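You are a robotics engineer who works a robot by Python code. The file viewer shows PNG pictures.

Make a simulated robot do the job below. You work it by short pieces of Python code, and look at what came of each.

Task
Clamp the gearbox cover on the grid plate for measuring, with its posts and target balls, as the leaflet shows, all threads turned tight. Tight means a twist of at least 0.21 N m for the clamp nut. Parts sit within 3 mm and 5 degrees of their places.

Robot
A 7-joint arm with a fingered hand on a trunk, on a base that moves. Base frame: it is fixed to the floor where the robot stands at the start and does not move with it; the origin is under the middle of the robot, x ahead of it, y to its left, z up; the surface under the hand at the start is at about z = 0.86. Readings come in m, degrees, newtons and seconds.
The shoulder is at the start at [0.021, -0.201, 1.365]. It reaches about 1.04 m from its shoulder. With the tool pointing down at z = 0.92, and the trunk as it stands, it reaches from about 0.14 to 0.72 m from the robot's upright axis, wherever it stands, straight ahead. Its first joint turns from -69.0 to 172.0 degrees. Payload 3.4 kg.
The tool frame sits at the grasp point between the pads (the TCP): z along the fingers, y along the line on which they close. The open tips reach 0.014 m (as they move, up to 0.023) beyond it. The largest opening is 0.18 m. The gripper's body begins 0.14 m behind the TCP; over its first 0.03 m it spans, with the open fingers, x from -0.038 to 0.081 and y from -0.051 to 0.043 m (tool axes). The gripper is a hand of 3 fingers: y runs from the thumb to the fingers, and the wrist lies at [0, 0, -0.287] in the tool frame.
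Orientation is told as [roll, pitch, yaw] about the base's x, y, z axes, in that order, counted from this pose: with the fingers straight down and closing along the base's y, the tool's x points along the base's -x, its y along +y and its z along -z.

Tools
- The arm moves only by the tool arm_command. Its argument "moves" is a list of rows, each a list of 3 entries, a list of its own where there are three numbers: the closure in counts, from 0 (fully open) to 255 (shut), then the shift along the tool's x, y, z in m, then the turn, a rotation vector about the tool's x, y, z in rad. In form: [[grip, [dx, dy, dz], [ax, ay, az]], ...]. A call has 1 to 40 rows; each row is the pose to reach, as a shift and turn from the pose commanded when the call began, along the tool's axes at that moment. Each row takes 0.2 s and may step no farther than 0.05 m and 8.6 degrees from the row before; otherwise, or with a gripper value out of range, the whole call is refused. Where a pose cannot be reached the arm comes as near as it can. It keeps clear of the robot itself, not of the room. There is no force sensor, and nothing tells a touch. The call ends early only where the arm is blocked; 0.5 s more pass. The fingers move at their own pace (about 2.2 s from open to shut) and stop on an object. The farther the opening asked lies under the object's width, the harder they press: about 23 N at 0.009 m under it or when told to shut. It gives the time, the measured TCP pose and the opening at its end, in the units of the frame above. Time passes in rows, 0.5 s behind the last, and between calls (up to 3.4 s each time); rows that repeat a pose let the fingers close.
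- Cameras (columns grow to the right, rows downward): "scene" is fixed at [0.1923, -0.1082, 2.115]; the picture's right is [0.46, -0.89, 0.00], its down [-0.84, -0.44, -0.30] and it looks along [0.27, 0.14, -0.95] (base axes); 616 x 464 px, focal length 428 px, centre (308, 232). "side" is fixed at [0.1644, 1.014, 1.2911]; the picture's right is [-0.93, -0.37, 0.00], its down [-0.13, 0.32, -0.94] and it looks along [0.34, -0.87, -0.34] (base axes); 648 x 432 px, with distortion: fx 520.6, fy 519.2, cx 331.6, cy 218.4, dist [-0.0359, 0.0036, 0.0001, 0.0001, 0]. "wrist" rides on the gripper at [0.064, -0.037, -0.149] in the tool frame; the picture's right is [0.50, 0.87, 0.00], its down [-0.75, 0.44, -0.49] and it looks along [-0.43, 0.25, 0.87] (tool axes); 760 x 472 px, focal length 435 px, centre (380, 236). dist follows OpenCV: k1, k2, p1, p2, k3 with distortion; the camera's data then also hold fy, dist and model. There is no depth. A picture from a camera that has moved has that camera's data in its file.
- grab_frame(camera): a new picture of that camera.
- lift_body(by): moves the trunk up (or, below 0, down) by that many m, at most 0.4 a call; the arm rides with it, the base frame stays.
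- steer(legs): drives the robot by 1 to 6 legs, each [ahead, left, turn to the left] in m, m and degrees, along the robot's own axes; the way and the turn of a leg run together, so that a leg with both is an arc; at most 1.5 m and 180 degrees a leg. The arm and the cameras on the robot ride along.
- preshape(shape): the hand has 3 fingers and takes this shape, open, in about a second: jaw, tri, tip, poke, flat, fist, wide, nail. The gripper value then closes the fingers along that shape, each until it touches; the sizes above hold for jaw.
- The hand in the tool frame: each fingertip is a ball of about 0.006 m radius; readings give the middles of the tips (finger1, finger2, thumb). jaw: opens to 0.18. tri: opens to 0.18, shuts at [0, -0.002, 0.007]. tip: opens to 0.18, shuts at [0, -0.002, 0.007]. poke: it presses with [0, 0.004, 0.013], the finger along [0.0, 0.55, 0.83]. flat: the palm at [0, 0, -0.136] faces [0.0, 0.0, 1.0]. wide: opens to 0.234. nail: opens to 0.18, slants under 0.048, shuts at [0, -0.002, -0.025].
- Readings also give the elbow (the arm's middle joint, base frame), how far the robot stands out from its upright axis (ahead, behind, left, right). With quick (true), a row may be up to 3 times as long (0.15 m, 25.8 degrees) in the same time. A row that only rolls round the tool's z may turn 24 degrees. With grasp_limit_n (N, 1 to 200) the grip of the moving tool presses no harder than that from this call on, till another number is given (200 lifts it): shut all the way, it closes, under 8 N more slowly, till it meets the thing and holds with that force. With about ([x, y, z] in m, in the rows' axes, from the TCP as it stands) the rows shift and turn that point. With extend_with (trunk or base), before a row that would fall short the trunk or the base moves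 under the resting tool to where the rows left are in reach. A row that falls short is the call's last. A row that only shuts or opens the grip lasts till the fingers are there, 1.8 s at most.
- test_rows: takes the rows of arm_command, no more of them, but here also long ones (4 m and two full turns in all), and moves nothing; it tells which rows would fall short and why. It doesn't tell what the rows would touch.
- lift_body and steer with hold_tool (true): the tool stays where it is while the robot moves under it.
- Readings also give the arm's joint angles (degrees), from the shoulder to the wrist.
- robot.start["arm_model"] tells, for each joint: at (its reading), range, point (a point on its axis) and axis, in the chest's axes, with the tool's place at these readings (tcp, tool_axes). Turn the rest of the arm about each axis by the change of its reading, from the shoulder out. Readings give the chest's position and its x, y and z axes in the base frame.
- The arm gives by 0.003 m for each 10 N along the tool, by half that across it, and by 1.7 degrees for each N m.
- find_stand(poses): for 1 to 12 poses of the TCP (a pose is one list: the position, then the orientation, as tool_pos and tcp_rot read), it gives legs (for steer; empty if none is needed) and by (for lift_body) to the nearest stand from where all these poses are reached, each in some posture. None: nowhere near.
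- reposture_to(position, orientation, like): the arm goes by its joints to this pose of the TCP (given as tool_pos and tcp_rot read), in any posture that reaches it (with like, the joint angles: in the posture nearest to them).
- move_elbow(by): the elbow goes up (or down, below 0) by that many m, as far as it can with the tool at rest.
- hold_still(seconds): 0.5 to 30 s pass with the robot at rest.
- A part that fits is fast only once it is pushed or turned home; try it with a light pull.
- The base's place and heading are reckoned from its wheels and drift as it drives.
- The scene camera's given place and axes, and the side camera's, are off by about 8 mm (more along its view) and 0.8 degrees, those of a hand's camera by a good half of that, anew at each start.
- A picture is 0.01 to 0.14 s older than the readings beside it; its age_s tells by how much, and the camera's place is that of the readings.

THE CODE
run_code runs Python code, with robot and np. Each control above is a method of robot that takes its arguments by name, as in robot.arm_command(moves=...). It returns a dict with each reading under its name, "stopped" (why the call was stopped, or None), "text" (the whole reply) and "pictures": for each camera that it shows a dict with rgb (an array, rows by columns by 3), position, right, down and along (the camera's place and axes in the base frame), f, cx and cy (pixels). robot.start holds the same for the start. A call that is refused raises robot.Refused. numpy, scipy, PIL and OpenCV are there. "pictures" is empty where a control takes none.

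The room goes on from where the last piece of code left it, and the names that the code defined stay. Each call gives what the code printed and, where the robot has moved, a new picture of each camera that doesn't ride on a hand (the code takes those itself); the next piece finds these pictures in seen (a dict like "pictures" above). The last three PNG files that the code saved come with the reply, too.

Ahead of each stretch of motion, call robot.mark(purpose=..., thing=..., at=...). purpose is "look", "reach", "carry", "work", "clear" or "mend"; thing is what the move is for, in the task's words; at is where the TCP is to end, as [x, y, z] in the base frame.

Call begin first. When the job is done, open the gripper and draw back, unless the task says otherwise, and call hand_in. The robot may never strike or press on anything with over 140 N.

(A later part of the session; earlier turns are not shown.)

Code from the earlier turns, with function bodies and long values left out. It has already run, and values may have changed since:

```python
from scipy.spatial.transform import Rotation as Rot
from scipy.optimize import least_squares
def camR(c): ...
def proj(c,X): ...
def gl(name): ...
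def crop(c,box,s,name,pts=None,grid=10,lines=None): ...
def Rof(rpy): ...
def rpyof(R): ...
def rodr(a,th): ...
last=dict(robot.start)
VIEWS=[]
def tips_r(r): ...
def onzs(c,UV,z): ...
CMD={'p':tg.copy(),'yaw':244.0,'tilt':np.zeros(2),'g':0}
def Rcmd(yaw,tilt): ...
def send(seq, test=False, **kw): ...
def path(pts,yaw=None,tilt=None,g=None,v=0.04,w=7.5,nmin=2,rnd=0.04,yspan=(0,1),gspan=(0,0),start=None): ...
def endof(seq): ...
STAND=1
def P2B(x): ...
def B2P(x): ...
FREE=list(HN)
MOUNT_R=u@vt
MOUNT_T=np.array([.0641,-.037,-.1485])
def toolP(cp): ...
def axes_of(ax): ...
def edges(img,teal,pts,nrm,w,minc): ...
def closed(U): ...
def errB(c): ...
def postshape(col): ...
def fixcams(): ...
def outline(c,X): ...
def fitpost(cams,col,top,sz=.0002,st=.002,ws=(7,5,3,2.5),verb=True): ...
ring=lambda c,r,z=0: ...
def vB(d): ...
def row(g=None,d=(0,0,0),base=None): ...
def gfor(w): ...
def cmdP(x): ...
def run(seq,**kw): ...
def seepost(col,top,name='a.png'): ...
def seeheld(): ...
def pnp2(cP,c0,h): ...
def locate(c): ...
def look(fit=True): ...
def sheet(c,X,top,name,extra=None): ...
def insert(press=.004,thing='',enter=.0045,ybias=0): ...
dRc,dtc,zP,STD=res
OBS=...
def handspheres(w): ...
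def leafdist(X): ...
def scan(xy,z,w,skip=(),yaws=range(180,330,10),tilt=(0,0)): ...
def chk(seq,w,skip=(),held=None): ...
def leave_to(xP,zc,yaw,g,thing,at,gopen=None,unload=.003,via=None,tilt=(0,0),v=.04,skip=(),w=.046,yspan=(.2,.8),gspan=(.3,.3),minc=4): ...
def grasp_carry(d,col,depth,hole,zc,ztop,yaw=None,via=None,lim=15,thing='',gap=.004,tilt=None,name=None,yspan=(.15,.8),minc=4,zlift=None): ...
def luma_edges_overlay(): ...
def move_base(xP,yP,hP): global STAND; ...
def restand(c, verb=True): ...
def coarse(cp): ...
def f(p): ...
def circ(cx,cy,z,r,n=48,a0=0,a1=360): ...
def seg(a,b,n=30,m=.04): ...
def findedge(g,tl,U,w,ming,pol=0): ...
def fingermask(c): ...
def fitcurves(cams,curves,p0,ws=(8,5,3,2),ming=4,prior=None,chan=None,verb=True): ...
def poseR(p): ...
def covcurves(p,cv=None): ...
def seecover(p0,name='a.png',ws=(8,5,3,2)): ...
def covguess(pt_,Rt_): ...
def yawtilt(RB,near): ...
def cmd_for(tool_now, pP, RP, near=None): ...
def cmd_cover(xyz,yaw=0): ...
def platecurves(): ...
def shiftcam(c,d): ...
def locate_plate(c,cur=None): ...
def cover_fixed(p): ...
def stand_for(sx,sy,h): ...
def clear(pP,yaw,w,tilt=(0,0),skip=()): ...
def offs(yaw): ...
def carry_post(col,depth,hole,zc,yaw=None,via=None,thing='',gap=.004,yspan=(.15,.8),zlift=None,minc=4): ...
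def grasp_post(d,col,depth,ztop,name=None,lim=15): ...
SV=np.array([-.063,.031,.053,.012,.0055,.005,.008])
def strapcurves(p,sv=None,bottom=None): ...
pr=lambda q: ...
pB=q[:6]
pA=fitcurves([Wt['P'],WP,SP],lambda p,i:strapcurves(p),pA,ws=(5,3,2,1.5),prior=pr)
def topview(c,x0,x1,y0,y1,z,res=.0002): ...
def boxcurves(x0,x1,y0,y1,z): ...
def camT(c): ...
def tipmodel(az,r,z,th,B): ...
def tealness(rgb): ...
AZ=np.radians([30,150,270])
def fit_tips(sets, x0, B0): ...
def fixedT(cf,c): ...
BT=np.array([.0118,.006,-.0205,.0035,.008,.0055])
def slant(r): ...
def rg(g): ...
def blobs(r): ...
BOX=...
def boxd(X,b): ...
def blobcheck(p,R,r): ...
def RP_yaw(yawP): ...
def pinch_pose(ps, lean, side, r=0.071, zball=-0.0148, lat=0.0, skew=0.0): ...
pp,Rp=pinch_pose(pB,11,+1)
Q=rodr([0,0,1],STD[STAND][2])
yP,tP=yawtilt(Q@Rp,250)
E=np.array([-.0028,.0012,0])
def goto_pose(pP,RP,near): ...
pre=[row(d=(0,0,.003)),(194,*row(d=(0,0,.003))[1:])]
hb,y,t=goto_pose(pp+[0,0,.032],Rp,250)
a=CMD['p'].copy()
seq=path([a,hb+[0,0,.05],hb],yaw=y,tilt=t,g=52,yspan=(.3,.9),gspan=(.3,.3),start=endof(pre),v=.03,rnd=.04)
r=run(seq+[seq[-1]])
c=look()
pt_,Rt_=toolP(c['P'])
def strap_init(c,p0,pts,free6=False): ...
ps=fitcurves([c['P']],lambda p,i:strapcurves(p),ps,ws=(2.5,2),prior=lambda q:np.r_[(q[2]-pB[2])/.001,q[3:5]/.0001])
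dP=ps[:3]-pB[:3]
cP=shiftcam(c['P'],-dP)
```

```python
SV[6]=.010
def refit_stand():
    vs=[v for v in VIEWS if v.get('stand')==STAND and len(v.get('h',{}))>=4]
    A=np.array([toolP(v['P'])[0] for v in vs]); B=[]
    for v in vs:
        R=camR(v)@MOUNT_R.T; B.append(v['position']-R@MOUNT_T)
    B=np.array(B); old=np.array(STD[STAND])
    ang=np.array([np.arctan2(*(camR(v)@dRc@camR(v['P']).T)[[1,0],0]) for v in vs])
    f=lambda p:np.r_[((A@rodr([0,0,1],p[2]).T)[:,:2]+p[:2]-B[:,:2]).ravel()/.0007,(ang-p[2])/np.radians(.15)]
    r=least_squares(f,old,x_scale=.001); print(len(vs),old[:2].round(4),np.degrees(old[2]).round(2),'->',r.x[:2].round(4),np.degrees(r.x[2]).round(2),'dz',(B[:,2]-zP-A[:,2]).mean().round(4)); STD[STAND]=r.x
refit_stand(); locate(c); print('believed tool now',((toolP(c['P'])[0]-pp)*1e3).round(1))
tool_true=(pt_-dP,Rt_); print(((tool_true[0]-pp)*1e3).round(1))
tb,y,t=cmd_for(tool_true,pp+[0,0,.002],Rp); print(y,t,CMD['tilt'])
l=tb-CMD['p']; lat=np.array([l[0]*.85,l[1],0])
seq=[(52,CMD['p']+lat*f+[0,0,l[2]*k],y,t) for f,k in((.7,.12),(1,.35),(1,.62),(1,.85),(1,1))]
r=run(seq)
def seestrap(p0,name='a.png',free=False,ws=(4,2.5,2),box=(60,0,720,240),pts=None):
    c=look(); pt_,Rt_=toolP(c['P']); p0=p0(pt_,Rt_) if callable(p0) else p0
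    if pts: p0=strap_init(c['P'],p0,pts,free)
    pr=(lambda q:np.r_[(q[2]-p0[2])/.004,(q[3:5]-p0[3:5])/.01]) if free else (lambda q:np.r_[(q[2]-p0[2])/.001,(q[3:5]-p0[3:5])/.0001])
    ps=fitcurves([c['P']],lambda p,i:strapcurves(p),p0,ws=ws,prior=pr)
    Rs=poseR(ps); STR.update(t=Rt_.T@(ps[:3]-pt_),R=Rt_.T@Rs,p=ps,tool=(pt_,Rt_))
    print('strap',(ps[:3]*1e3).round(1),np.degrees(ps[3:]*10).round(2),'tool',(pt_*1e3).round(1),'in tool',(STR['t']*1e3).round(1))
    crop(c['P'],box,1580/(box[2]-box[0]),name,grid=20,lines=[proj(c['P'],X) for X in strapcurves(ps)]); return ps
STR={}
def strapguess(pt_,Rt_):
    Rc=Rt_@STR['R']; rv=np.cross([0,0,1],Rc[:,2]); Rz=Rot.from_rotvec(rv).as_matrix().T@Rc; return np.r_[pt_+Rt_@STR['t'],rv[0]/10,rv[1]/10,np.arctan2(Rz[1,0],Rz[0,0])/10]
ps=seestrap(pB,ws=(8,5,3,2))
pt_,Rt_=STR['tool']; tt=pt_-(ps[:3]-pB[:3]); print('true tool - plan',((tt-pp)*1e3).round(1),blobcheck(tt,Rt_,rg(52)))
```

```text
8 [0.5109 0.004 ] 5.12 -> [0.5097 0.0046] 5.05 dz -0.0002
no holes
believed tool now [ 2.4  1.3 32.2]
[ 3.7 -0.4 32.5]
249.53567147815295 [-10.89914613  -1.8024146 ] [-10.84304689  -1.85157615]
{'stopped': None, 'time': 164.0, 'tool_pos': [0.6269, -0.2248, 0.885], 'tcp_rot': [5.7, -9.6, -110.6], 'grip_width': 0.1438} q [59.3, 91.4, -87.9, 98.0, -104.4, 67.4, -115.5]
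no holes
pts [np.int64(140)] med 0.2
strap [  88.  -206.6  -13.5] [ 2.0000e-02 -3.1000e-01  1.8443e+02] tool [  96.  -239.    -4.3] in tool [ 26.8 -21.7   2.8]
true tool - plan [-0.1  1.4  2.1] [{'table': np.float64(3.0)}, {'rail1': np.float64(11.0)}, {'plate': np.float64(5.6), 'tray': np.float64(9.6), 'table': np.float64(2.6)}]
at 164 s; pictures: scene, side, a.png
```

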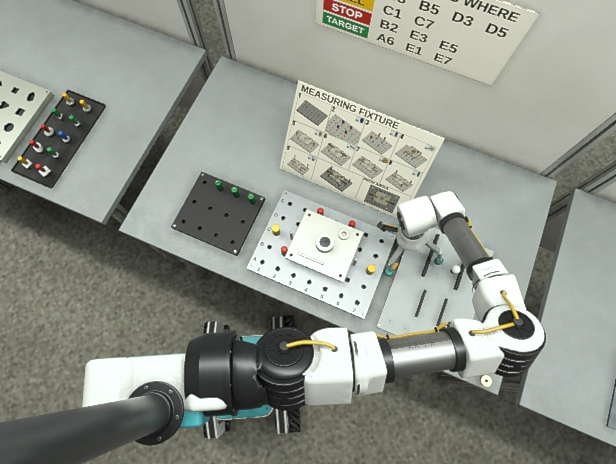

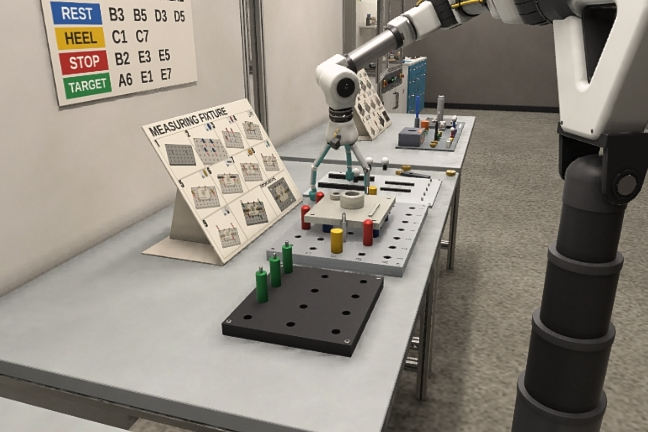

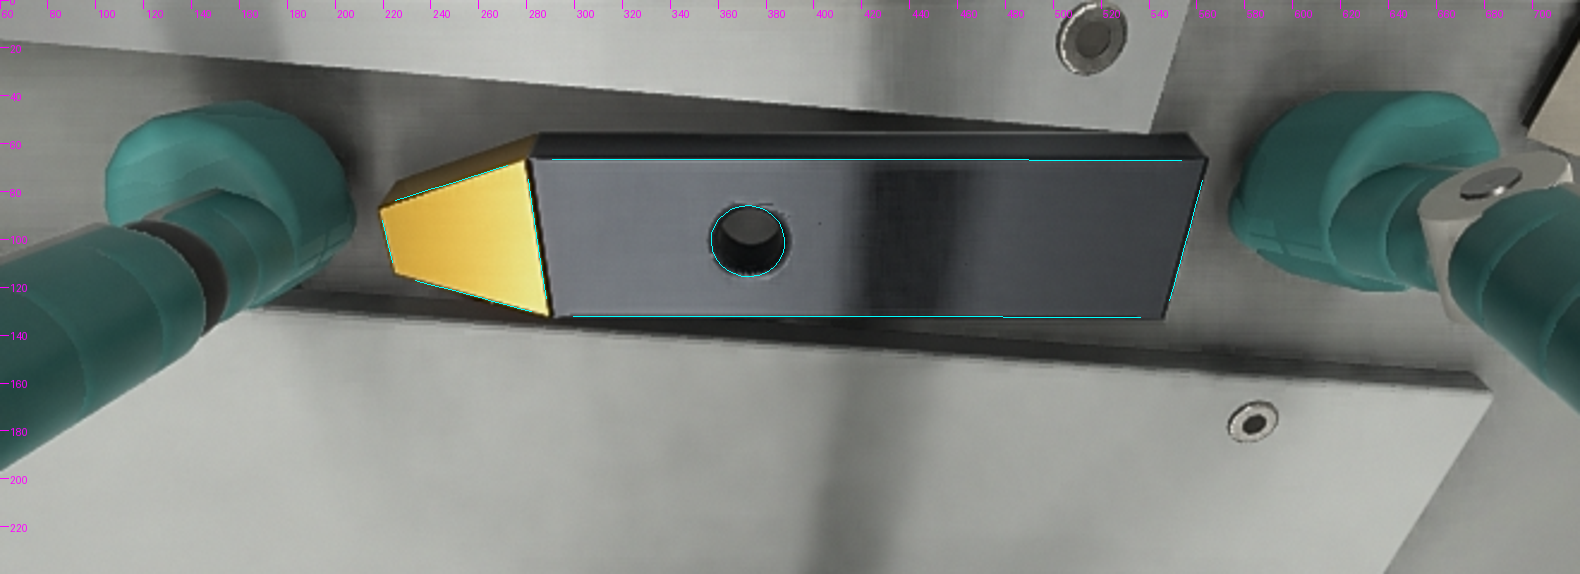

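```python
import inspect
print(pB,pA,SV)
c=look(); pt_,Rt_=toolP(c['P']); print(pt_, pt_-pp)
Bs=blobs(rg(52))
for B in Bs:
    W=pt_+B@Rt_.T; print(W.min(0).round(4),W.max(0).round(4))
crop(c['P'],(0,0,760,472),2,'a.png',grid=40,lines=[proj(c['P'],X) for X in strapcurves(pB)])
cs=fixcams()
for k,cc in zip('bc',cs):
    uv=proj(cc,np.array([pB[:3]]))[0]; print(uv)
    u,v=int(uv[0]),int(uv[1])
    crop(cc,(u-80,v-60,u+80,v+60),7,k+'.png',grid=20,lines=[proj(cc,X) for X in strapcurves(pB)])
```

```text
[ 8.76990338e-02 -2.08196693e-01 -1.24726052e-02  1.71000210e-05
 -5.31385627e-04  3.22135010e-01] [-0.03955767 -0.51245875 -0.01232169 -0.00491257  0.00110744 -0.03465795] [-0.06209416  0.02990313  0.05126032  0.01162566  0.00516504  0.00525527
  0.01      ]
no holes
[ 0.09603889 -0.23901132 -0.00430224] [0.00020478 0.00297723 0.00107364]
[ 0.1531 -0.2035 -0.0201] [ 0.1779 -0.1764  0.0075]
[ 0.0908 -0.3324  0.0022] [ 0.1146 -0.3078  0.0294]
[ 0.0067 -0.2156 -0.0205] [ 0.0321 -0.1886  0.0071]
[344.0574137  199.25383138]
[397.55141043 253.40834125]
at 164 s; pictures: a.png, b.png, c.png
```

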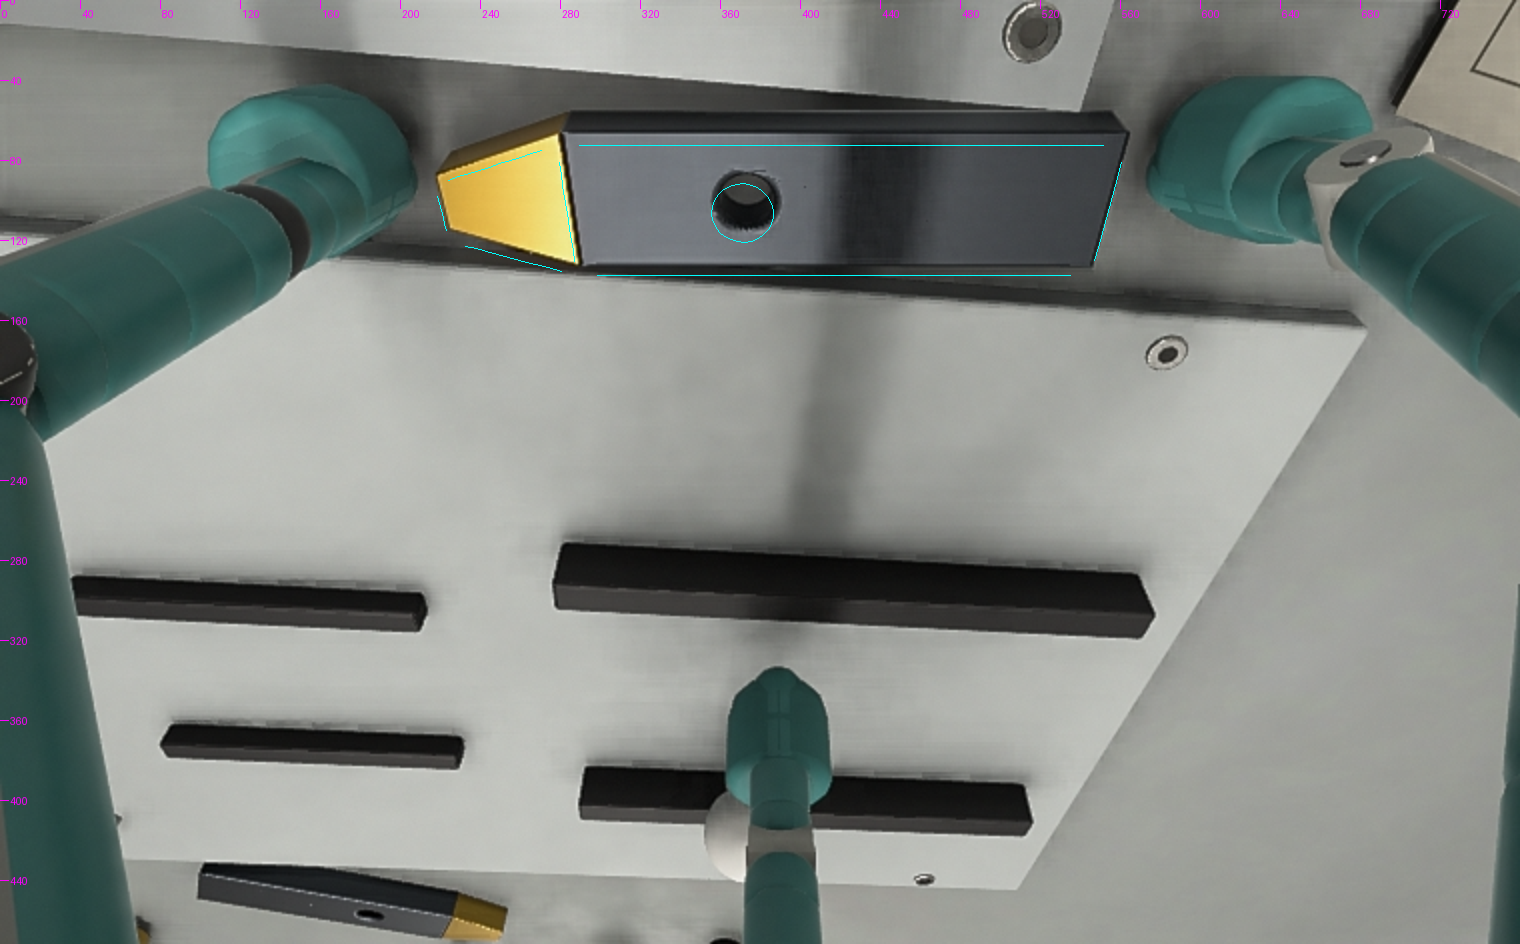

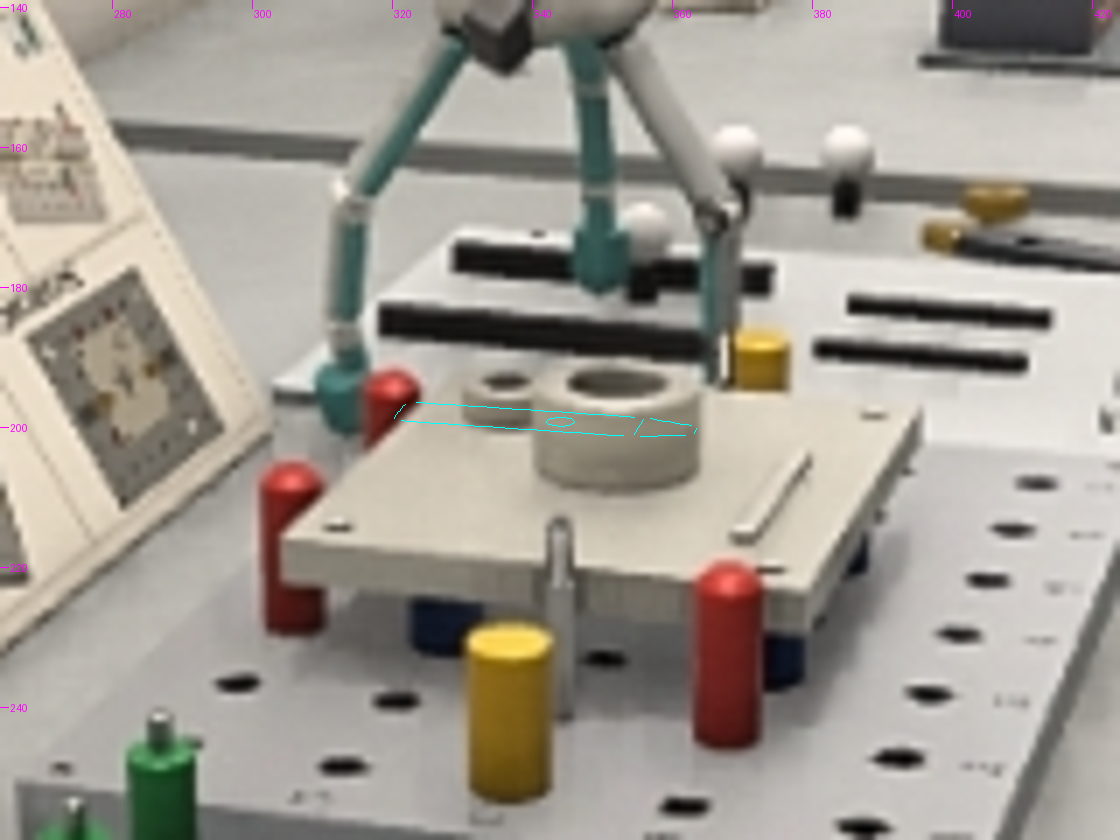

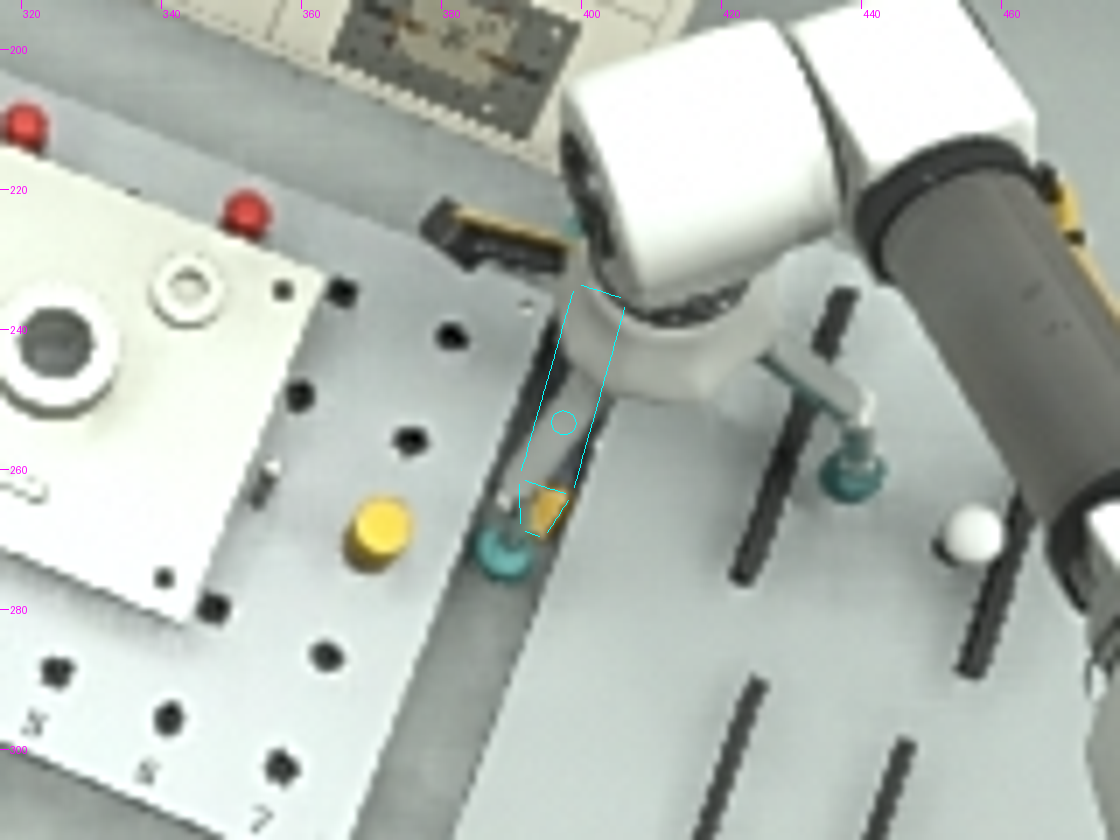

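```python
s=[row(52,(0,-.0012,-.0023)),row(52,(0,-.0012,-.0023))]
s+= [row(72,(0,-.0012,-.0023)),row(92,(0,-.0012,-.0023)),row(92,(0,-.0012,-.0023)),row(92,(0,-.0012,-.0023))]
r=run(s,grasp_limit_n=20)
print(r['text'])
c=look(); pt_,Rt_=toolP(c['P']); print(pt_, pt_-pp)
crop(c['P'],(0,0,760,472),2,'a.png',grid=40,lines=[proj(c['P'],X) for X in strapcurves(pB)])
```

```text
{'stopped': None, 'time': 166.4, 'tool_pos': [0.6252, -0.2276, 0.8829], 'tcp_rot': [6.1, -10.0, -111.0], 'grip_width': 0.1224} q [59.2, 91.2, -87.9, 97.7, -105.0, 67.4, -114.8]
time: 166.4
tool_pos: [0.6252, -0.2276, 0.8829]
tcp_rot: [6.1, -10.0, -111.0]
grip_width: 0.1224
shape: jaw
fingertips: [[0.0592, 0.0355, 0.008], [-0.0513, 0.0301, 0.0077], [0.0002, -0.0697, 0.0078]]
joint angles: [59.2, 91.2, -87.9, 97.7, -105.0, 67.4, -114.8]
elbow: [0.3974, -0.3847, 1.3508]
joints allow a turn about the tool's z of: [280.0, -50.0]
trunk travel left (down, up): [-0.467, 0.075]
robot x, y, heading: [0.0544, 0.0912, 32.1]
stands out: [0.412, 0.285, 0.267, 0.666]
chest position: [0.0576, 0.0824, 1.3639]
chest axes: [[0.8466, 0.5322, -0.0038], [-0.5322, 0.8466, 0.007], [0.0069, -0.0039, 1.0]]
no holes
[ 0.0966268  -0.2422872  -0.00616756] [ 0.00079269 -0.00029865 -0.00079167]
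at 166 s; pictures: scene, side, a.png
```

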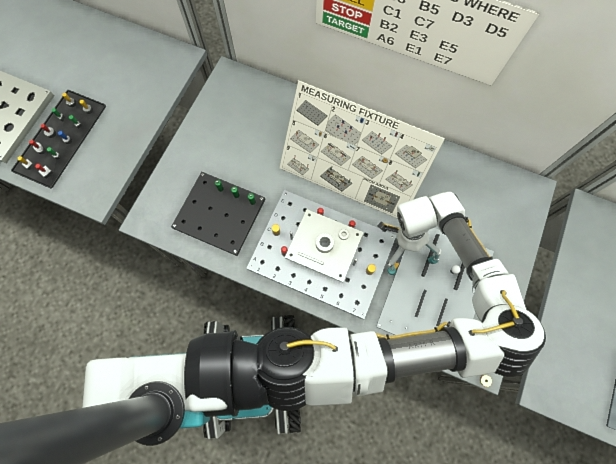

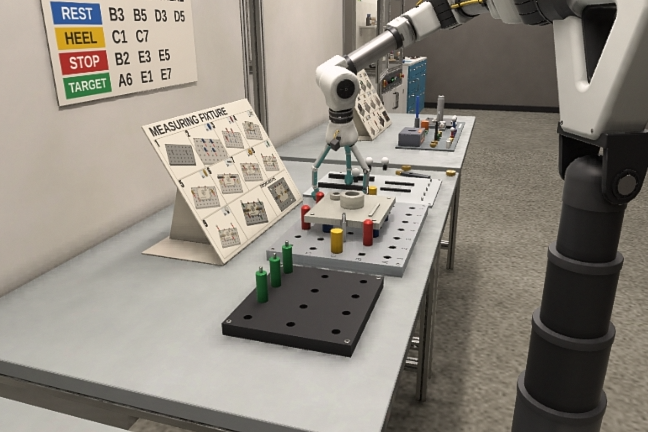

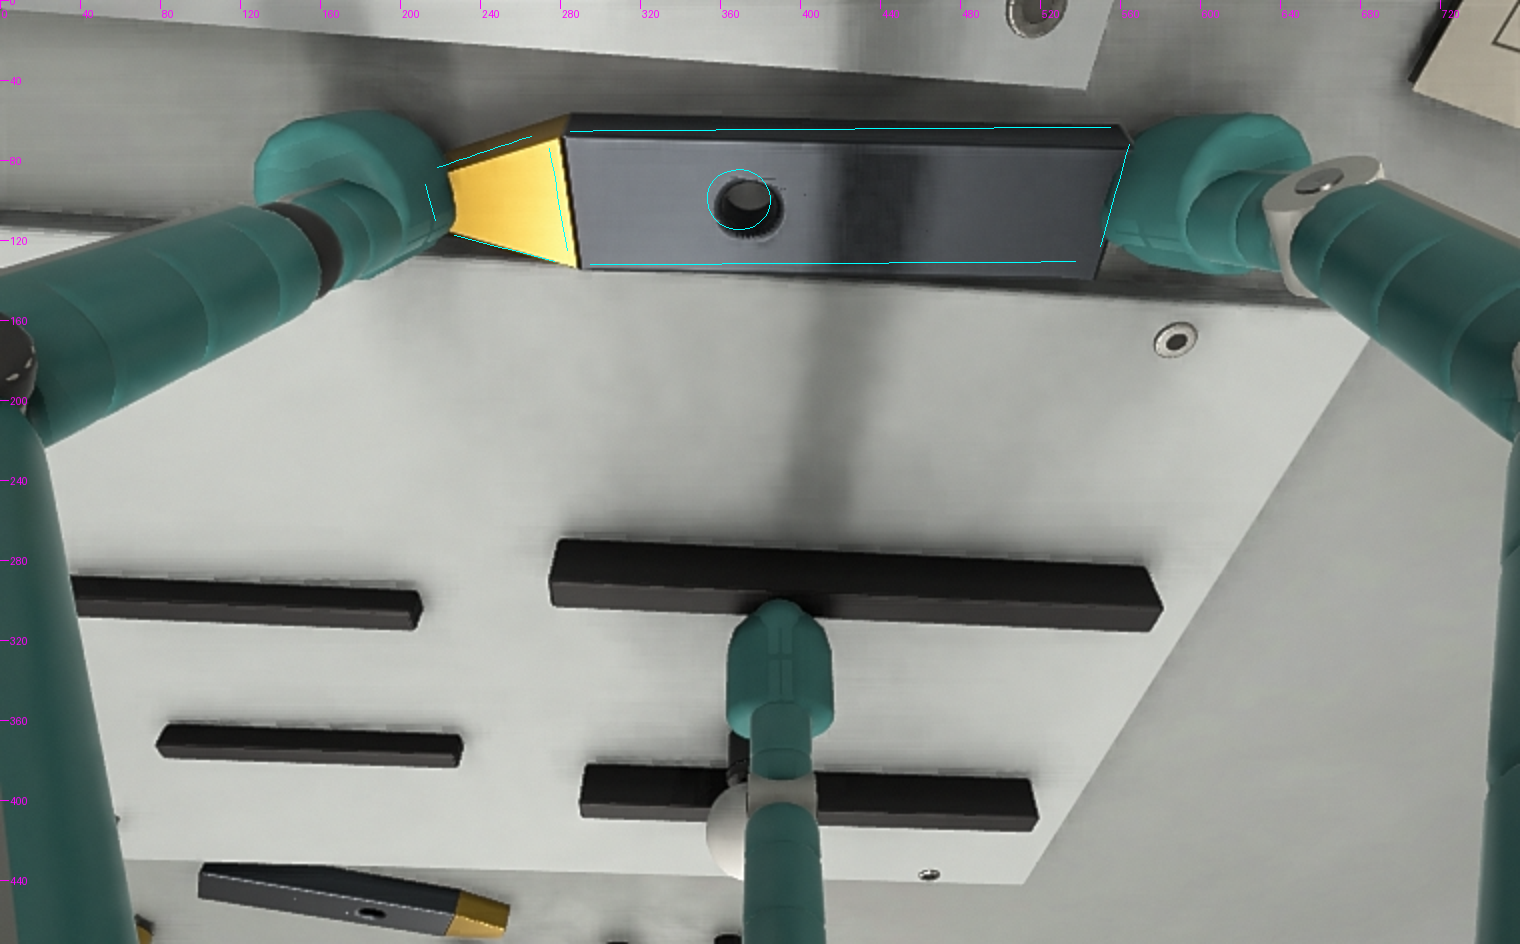

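```python
p0=pB.copy(); p0[1]-=.0015; p0[0]+=.001
ps0=seestrap(p0,'b.png',ws=(6,4,2.5,2))
robot.mark(purpose='carry',thing='clamp strap',at=[float(x) for x in cmdP([0.03,0.12,0.06])])
s=[row(92,(0,0,z)) for z in (.003,.009,.018,.030)]
r=run(s)
print(r['fingertips'])
ps=seestrap(strapguess,'a.png',free=True,ws=(6,4,2.5,2))
```

```text
no holes
pts [np.int64(120)] med 0.14
strap [  88.8 -211.1  -15.3] [ 1.0000e-02 -3.0000e-01  1.8295e+02] tool [  96.6 -242.3   -6.2] in tool [ 25.8 -21.2   2.6]
{'stopped': None, 'time': 167.9, 'tool_pos': [0.6254, -0.2254, 0.9124], 'tcp_rot': [5.7, -9.7, -110.6], 'grip_width': 0.1268} q [60.3, 93.5, -85.5, 100.1, -103.6, 70.5, -116.3]
[[0.0607, 0.0358, 0.0075], [-0.05, 0.0285, 0.0093], [0.0007, -0.0704, 0.0077]]
no holes
pts [np.int64(129)] med 0.21
strap [  88.  -208.3   16.4] [   1.75   -1.04 -175.07] tool [  95.8 -240.8   24.8] in tool [ 26.9 -21.4   1.8]
at 168 s; pictures: scene, side, b.png, a.png
```

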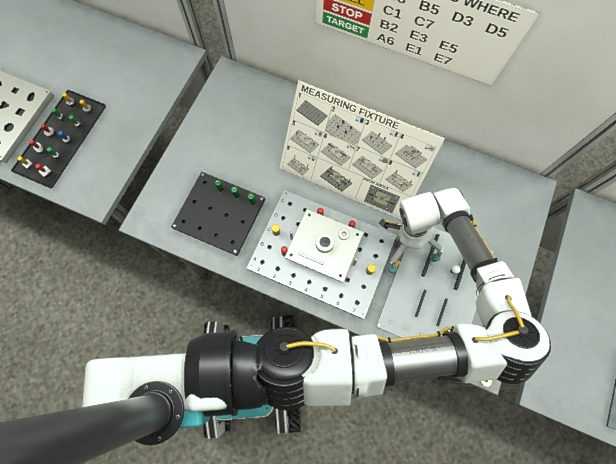

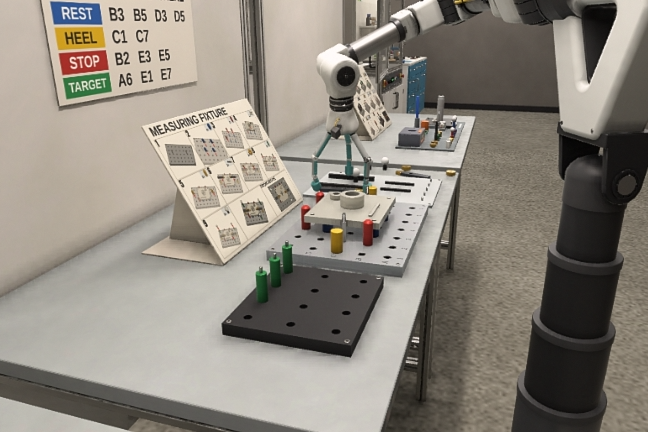

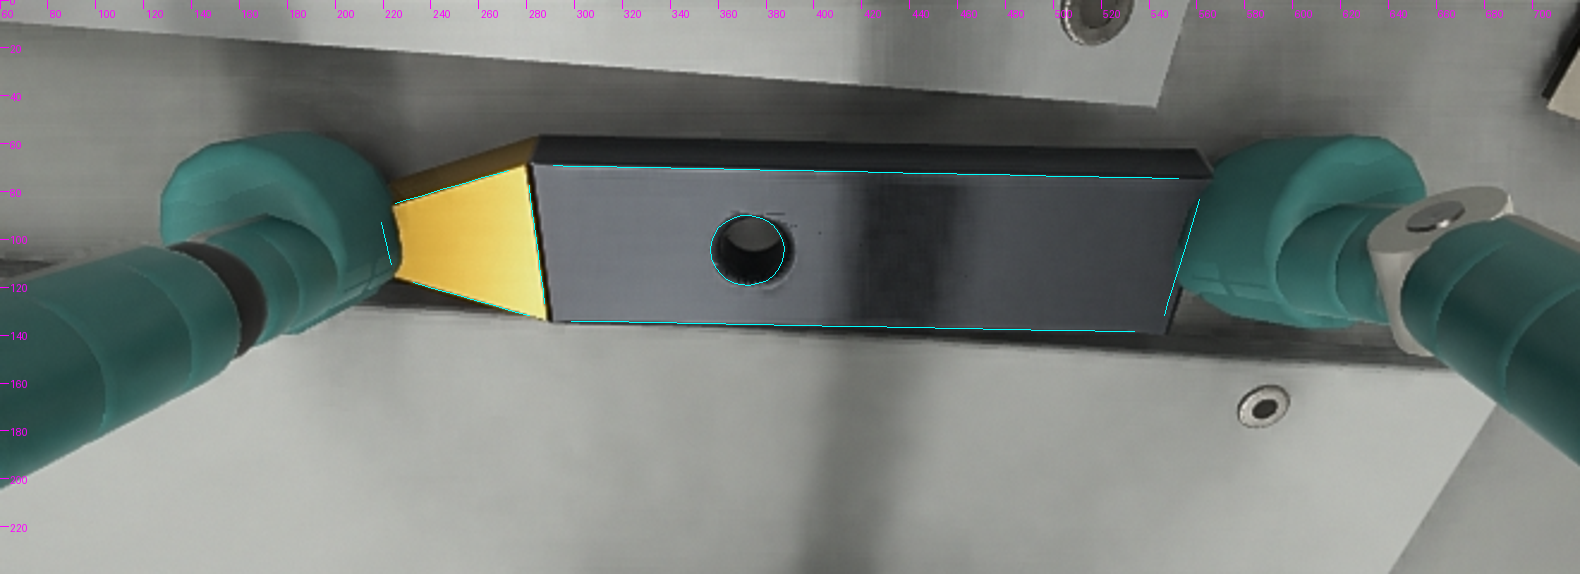

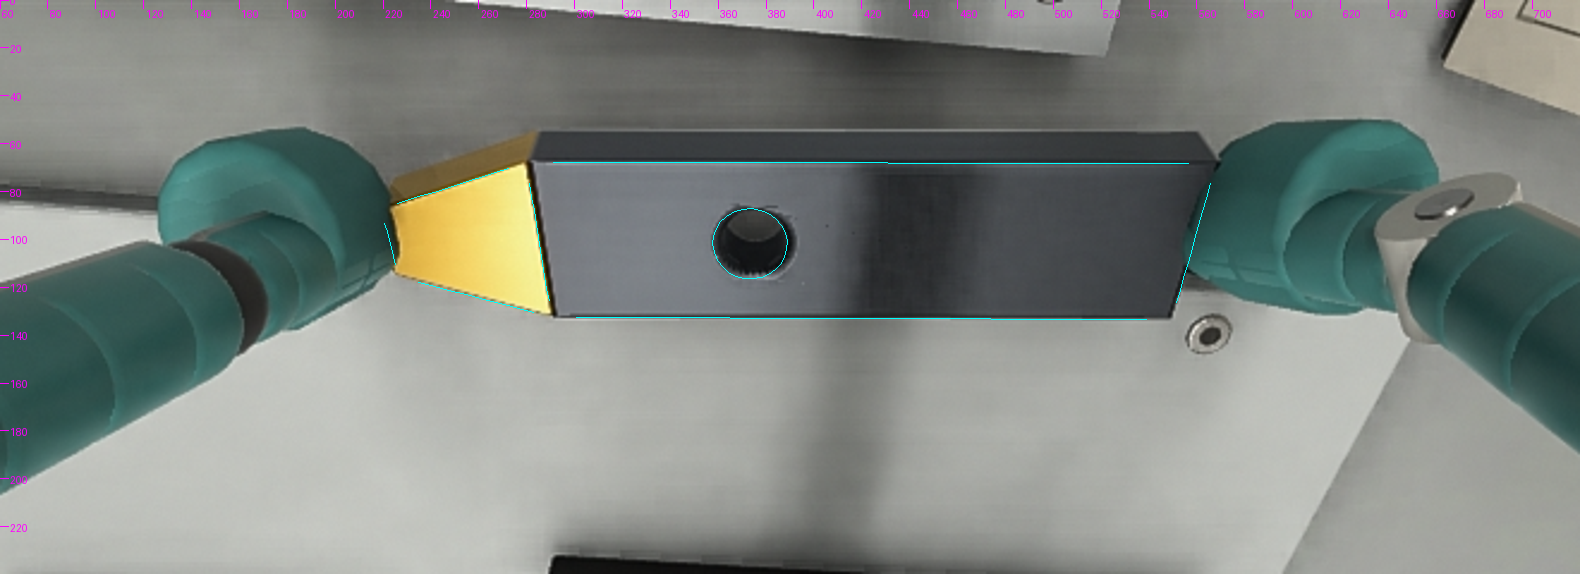

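```python
c=VIEWS[-1]
crop(c['P'],(340,70,410,135),14,'a.png',grid=10,lines=[proj(c['P'],X) for X in strapcurves(ps)])
print(OBS)
def strap_tool(hole,h,ztop=0.054):
    Rs=rodr([0,0,1],np.radians(h)); Rt=Rs@STR['R'].T; return np.r_[hole[:2],ztop]-Rt@STR['t'],Rt
for h in (250,255,258,262,266,270):
    p_,R_=strap_tool(gl('C2'),h); out=[]
    for r_ in (.0705,.074,.078):
        W=[p_+B@R_.T for B in blobs(r_)]
        out.append([round(float((np.hypot(w[:,0]-.0097,w[:,1])-.026).min()*1e3),1) for w in W][2])
    print(h,out,[np.round(w.mean(0)*1e3,1) for w in W],[round(w[:,2].min()*1e3,1) for w in W],goto_pose(p_,R_,320)[1:])
```

```text
{'stud2': (0, 0.1, 0.004, 0.061), 'stud6': (0, -0.1, 0.004, 0.061), 'g1': (0.0587, 0.3668, 0.01, 0.058), 'g2': (0.0587, 0.3118, 0.01, 0.058), 'g3': (0.0587, 0.2572, 0.01, 0.058), 'ball1': (0.1005, -0.3774, 0.0125, 0.03), 'ball2': (0.1018, -0.5562, 0.0125, 0.022), 'ball3': (0.0529, -0.5678, 0.0125, 0.022), 'B2': (-0.05, 0.1, 0.01, 0.053), 'E5': (0.1, -0.05, 0.01, 0.053), 'E3': (0.1, 0.05, 0.01, 0.053), 'boss': (0.01, 0, 0.026, 0.072), 'sboss': (0.058, -0.04, 0.015, 0.056), 'C1': (0, 0.15, 0.012, 0.044), 'C7': (0, -0.15, 0.012, 0.044)}
250 [18.8, 18.9, 19.2] [array([ 20. , 172.4,  51. ]), array([106.9,  66.7,  79.2]), array([-28.1,  41.3,  53.8])] [np.float64(44.2), np.float64(72.3), np.float64(47.3)] (np.float64(315.0455060679625), array([ -4.45999882, -12.0601598 ]))
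255 [14.1, 13.8, 13.6] [array([ 13.6, 173.9,  51. ]), array([109.4,  76.2,  79.2]), array([-22.9,  39. ,  53.8])] [np.float64(44.2), np.float64(72.3), np.float64(47.3)] (np.float64(320.0455060679625), array([ -3.39191499, -12.40298176]))
258 [11.5, 10.8, 10.3] [array([  9.7, 174.5,  51. ]), array([110.5,  81.9,  79.2]), array([-19.7,  37.9,  53.8])] [np.float64(44.2), np.float64(72.3), np.float64(47.3)] (np.float64(323.0455060679625), array([ -2.73814458, -12.56350302]))
262 [8.3, 7.2, 6.3] [array([  4.5, 175. ,  51. ]), array([111.5,  89.7,  79.2]), array([-15.3,  36.7,  53.8])] [np.float64(44.2), np.float64(72.3), np.float64(47.3)] (np.float64(327.0455060679625), array([ -1.85508893, -12.72390227]))
266 [5.5, 3.9, 2.5] [array([ -0.8, 175.1,  51. ]), array([111.9,  97.5,  79.2]), array([-10.9,  35.8,  53.8])] [np.float64(44.2), np.float64(72.3), np.float64(47.3)] (np.float64(331.0455060679625), array([ -0.96299547, -12.82231194]))
270 [3.3, 1.2, -0.8] [array([ -6. , 174.9,  51. ]), array([111.8, 105.3,  79.2]), array([-6.4, 35.2, 53.8])] [np.float64(44.2), np.float64(72.3), np.float64(47.3)] (np.float64(335.0455060679625), array([ -0.06621039, -12.8582526 ]))
at 168 s; pictures: a.png
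```

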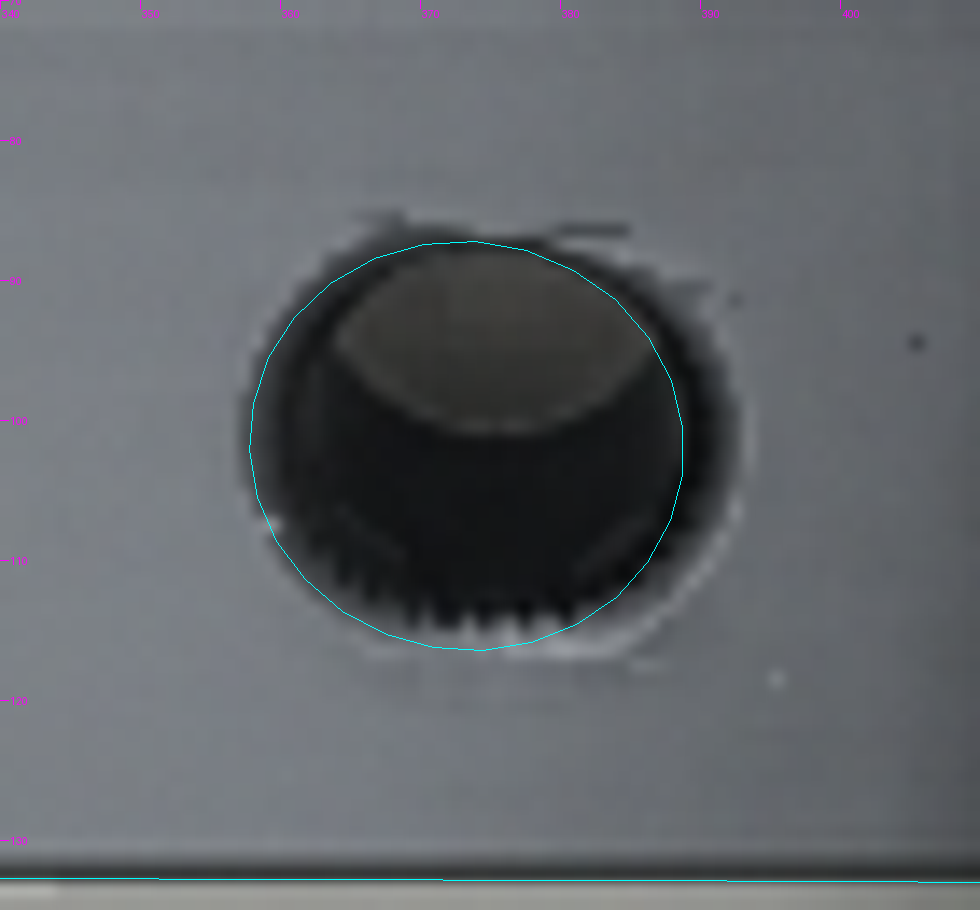

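```python
print(FREE, E)
# shift the model's origin onto the true middle of the hole
dx=-.0006; STR['t']=STR['t']+STR['R']@np.array([dx,0,0]); SV=np.array(SV); SV[:3]-=dx
# take the strap as level as it lay on the table (mean of both fits)
Rc=STR['tool'][1]@STR['R']; rv=np.cross([0,0,1],Rc[:,2]); STR['R']=STR['tool'][1].T@Rot.from_rotvec(-rv*.5).as_matrix()@Rc
p_,R_=strap_tool(gl('C2'),267,0.086); pb,y_,t_=goto_pose(p_,R_,320); print(p_,y_,t_)
cur=B2P(CMD['p'])
seq=path([cmdP([cur[0]-.01,cur[1]+.02,.135]),cmdP([p_[0],p_[1]-.01,.135]),pb],yaw=y_,tilt=t_,v=.035,yspan=(.12,.85),rnd=.05)
for s in seq:
    R0=rodr([0,0,1],STD[STAND][2]).T@Rcmd(s[2],s[3]); q=B2P(s[1]); Rs=R0@STR['R']; h=q+R0@STR['t']
    print((h*1e3).round(0),((h+Rs@[.052,0,-.01])*1e3).round(0),((h+Rs@[-.062,0,-.01])*1e3).round(0),round(s[2]))
print(send(seq,test=True))
```

```text
['A1', 'A2', 'A3', 'A4', 'A5', 'A6', 'A7', 'B1', 'B6', 'B7', 'D1', 'D2', 'D6', 'D7', 'E1', 'E2', 'E4', 'E6', 'E7'] [-0.0028  0.0012  0.    ]
[0.03305487 0.10275617 0.09477516] 331.9878995727576 [ -0.18599258 -11.98762124]
[  84. -209.   19.] [  32. -213.    9.] [ 146. -204.   10.] 250
[ 122. -248.   32.] [ 141. -203.   13.] [ 100. -307.   34.] 250
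[  66. -262.   55.] [ 100. -301.   43.] [  22. -219.   47.] 251
[  67. -202.   74.] [  19. -224.   65.] [ 123. -176.   64.] 256
[ 112. -210.  104.] [ 102. -161.   86.] [ 127. -271.  104.] 263
[  84. -228.  129.] [ 134. -224.  114.] [  22. -238.  127.] 271
[  37. -173.  132.] [  45. -224.  123.] [  25. -112.  120.] 278
[  49. -100.  126.] [   1. -118.  115.] [107. -78. 118.] 285
[ 84. -74. 127.] [ 54. -34. 108.] [ 123. -123.  128.] 293
[ 86. -76. 132.] [112. -34. 113.] [  58. -132.  134.] 300
[ 56. -64. 135.] [108. -64. 124.] [ -6. -71. 128.] 308
[ 23. -24. 133.] [ 57. -64. 130.] [-20.  19. 116.] 315
[  6.  30. 127.] [  5. -23. 125.] [  8.  90. 108.] 322
[  7.  82. 120.] [-24.  40. 112.] [ 47. 129. 106.] 329
[ 20. 118. 107.] [-27. 100.  91.] [ 80. 136. 106.] 332
[ 39. 129.  93.] [ -5. 139.  66.] [ 98. 111. 105.] 332
[ 56. 122.  87.] [ 31. 154.  53.] [ 93.  75. 107.] 332
[ 64. 106.  90.] [ 67. 146.  56.] [ 64.  47. 112.] 332
would fall short: row 8, 9, 10, 11, 12, 13, 14, 15, 16, 17, 18 (row 8: joint 7 at its end (1 is at the shoulder); short by 0.023 m and 5.0 degrees; no clear posture reaches the last pose from here; it does with the base 0.212 m ahead and -0.212 to the left; with extend_with the robot looks for a place from which the rows are in reach)
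at 168 s; pictures: scene, side
```

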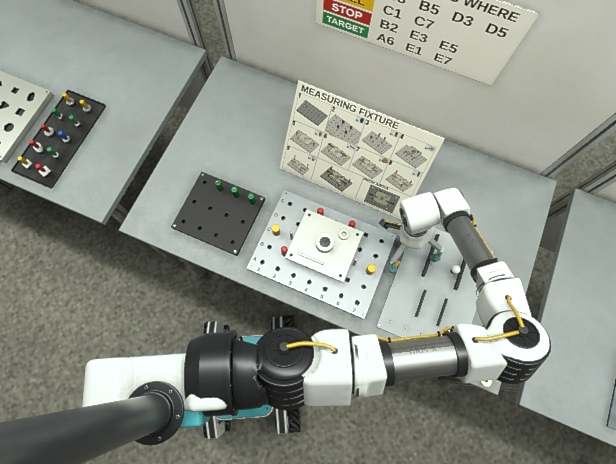

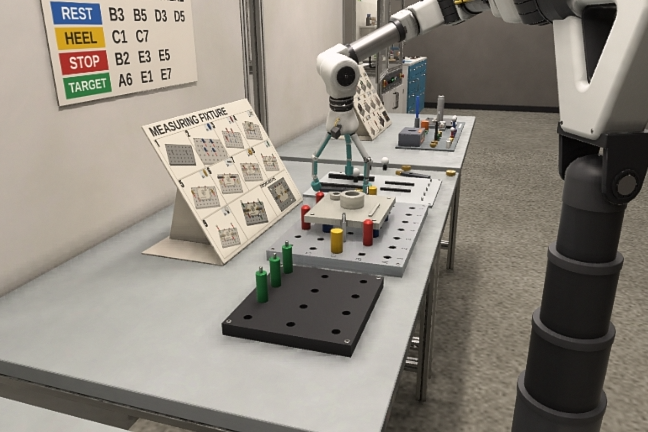

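```python
R0=np.diag([-1.,1,-1])
print(rpyof(Rcmd(CMD['yaw'],CMD['tilt'])), last['tcp_rot'])
import types
GL=set()
for k,v in list(globals().items()):
    if isinstance(v,types.FunctionType) and v.__globals__ is globals():
        def names(co):
            n=set(co.co_names)
            for c_ in co.co_consts:
                if isinstance(c_,types.CodeType): n|=names(c_)
            return n
        GL|={n for n in names(v.__code__) if n in globals() and not callable(globals()[n]) and not isinstance(globals()[n],types.ModuleType)}
print(sorted(GL))
def showstrap(seq):
    for s in seq:
        Rq=rodr([0,0,1],STD[STAND][2]).T@Rcmd(s[2],s[3]); q=B2P(s[1]); Rs=Rq@STR['R']; h=q+Rq@STR['t']
        print((h*1e3).round(0),((h+Rs@[.052,0,-.01])*1e3).round(0),((h+Rs@[-.062,0,-.01])*1e3).round(0),round(s[2]))
showstrap(seq); print(send(seq,test=True))
```

```text
[   5.55101052   -9.56626394 -110.9291753 ] [5.7, -9.7, -110.6]
['AA', 'AM', 'AP', 'AQ', 'AZ', 'BOX', 'BT', 'CMD', 'COV', 'CV', 'DP', 'E', 'FREE', 'GC', 'HALF', 'HELD', 'HN', 'Hh', 'LOG', 'MID', 'MOUNT_R', 'MOUNT_T', 'OBS', 'PEG', 'PY', 'QN', 'R0', 'RNG', 'ROWS', 'SP', 'SPEC', 'SPH', 'STAND', 'STD', 'STR', 'SV', 'T', 'TA', 'TC', 'TH', 'VIEWS', 'bl', 'dRc', 'dtc', 'ex', 'ey', 'last', 'r_', 'robot', 'x', 'zP', 'zs']
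[  84. -209.   19.] [  32. -213.    9.] [ 146. -204.   10.] 250
[  83. -207.   30.] [  31. -211.   19.] [ 145. -201.   21.] 250
[  80. -203.   48.] [  28. -208.   38.] [ 142. -197.   39.] 251
[  74. -199.   74.] [  23. -209.   63.] [ 135. -187.   64.] 256
[  66. -190.  104.] [  17. -206.   94.] [ 125. -170.   94.] 263
[  57. -167.  124.] [  10. -189.  114.] [ 112. -139.  114.] 271
[  48. -137.  128.] [   4. -165.  118.] [ 100. -102.  118.] 278
[  40. -107.  128.] [  -0. -140.  118.] [ 87. -66. 119.] 285
[ 32. -77. 128.] [  -3. -115.  117.] [ 73. -31. 119.] 293
[ 25. -48. 128.] [ -5. -90. 117.] [ 60.   3. 119.] 300
[ 18. -19. 128.] [ -6. -65. 117.] [ 46.  36. 119.] 308
[ 12.  10. 127.] [ -6. -39. 116.] [ 33.  68. 118.] 315
[  6.  38. 127.] [ -5. -12. 116.] [ 20.  99. 117.] 322
[  1.  66. 125.] [ -4.  15. 115.] [  8. 128. 115.] 329
[ -2.  88. 116.] [ -5.  36. 106.] [  2. 150. 106.] 332
[ -3.  98. 100.] [-5. 46. 90.] [  1. 160.  90.] 332
[ -3. 101.  90.] [-5. 49. 80.] [  1. 162.  80.] 332
[ -3. 101.  86.] [-5. 50. 76.] [  1. 163.  76.] 332
every row is in reach
at 168 s; pictures: scene, side
```

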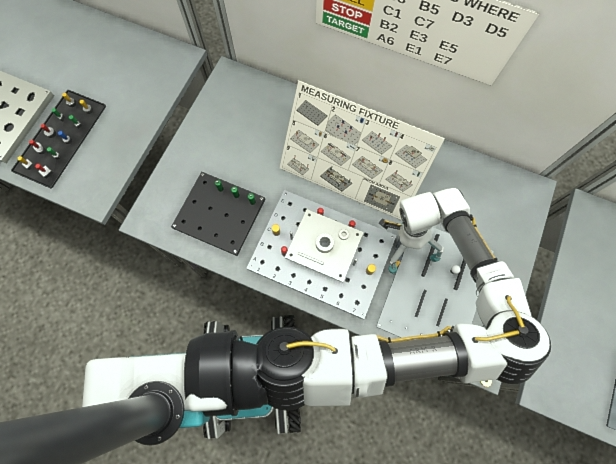

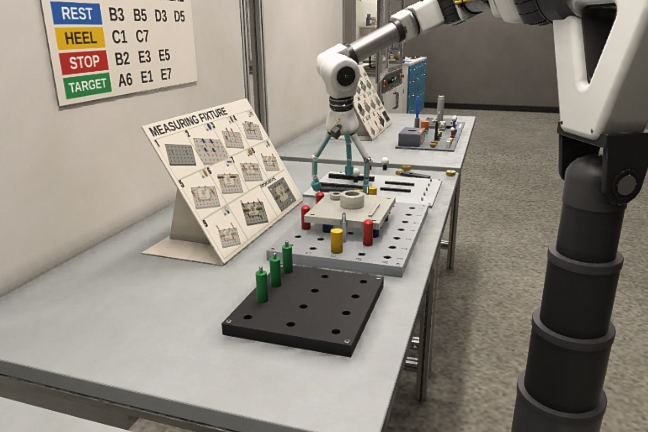

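```python
r=run(seq); print(r['fingertips'])
ps=seestrap(strapguess,'a.png',free=True,ws=(5,3,2))
c=VIEWS[-1]
def studcurves(y,z=.0615,r=.004): return [circ(0,y,z,r,16),seg([0,y+r,.02],[0,y+r,z],10,0),seg([0,y-r,.02],[0,y-r,z],10,0)]
crop(c['P'],(0,0,760,472),2,'b.png',grid=40,lines=[proj(c['P'],X) for X in studcurves(.1)+[circ(.0097,0,.072,.026,40),circ(0,.15,.044,.012,24)]])
cs=fixcams(); uv=proj(cs[0],np.array([[0,.1,.07]]))[0]; u,v=int(uv[0]),int(uv[1])
crop(cs[0],(u-50,v-45,u+50,v+35),12,'c.png',grid=10,lines=[proj(cs[0],X) for X in strapcurves(ps)+studcurves(.1)])
```

```text
{'stopped': None, 'time': 172.1, 'tool_pos': [0.5338, 0.1118, 0.9844], 'tcp_rot': [5.8, -10.6, -28.2], 'grip_width': 0.1159} q [70.2, 61.8, -79.4, 122.9, -114.0, 89.7, -149.8]
[[0.0604, 0.0387, 0.0066], [-0.0453, 0.0275, 0.0075], [-0.0006, -0.0684, 0.0073]]
holes 2 rms 0.012 tool shift mm [ 1.4 -0.2  0.2]
pts [np.int64(131)] med 0.19
strap [  3.5 102.8  87. ] [  0.91   1.85 -92.8 ] tool [ 35.3 103.9  95.3] in tool [ 27.1 -18.6   1.6]
at 172 s; pictures: scene, side, a.png, b.png, c.png
```

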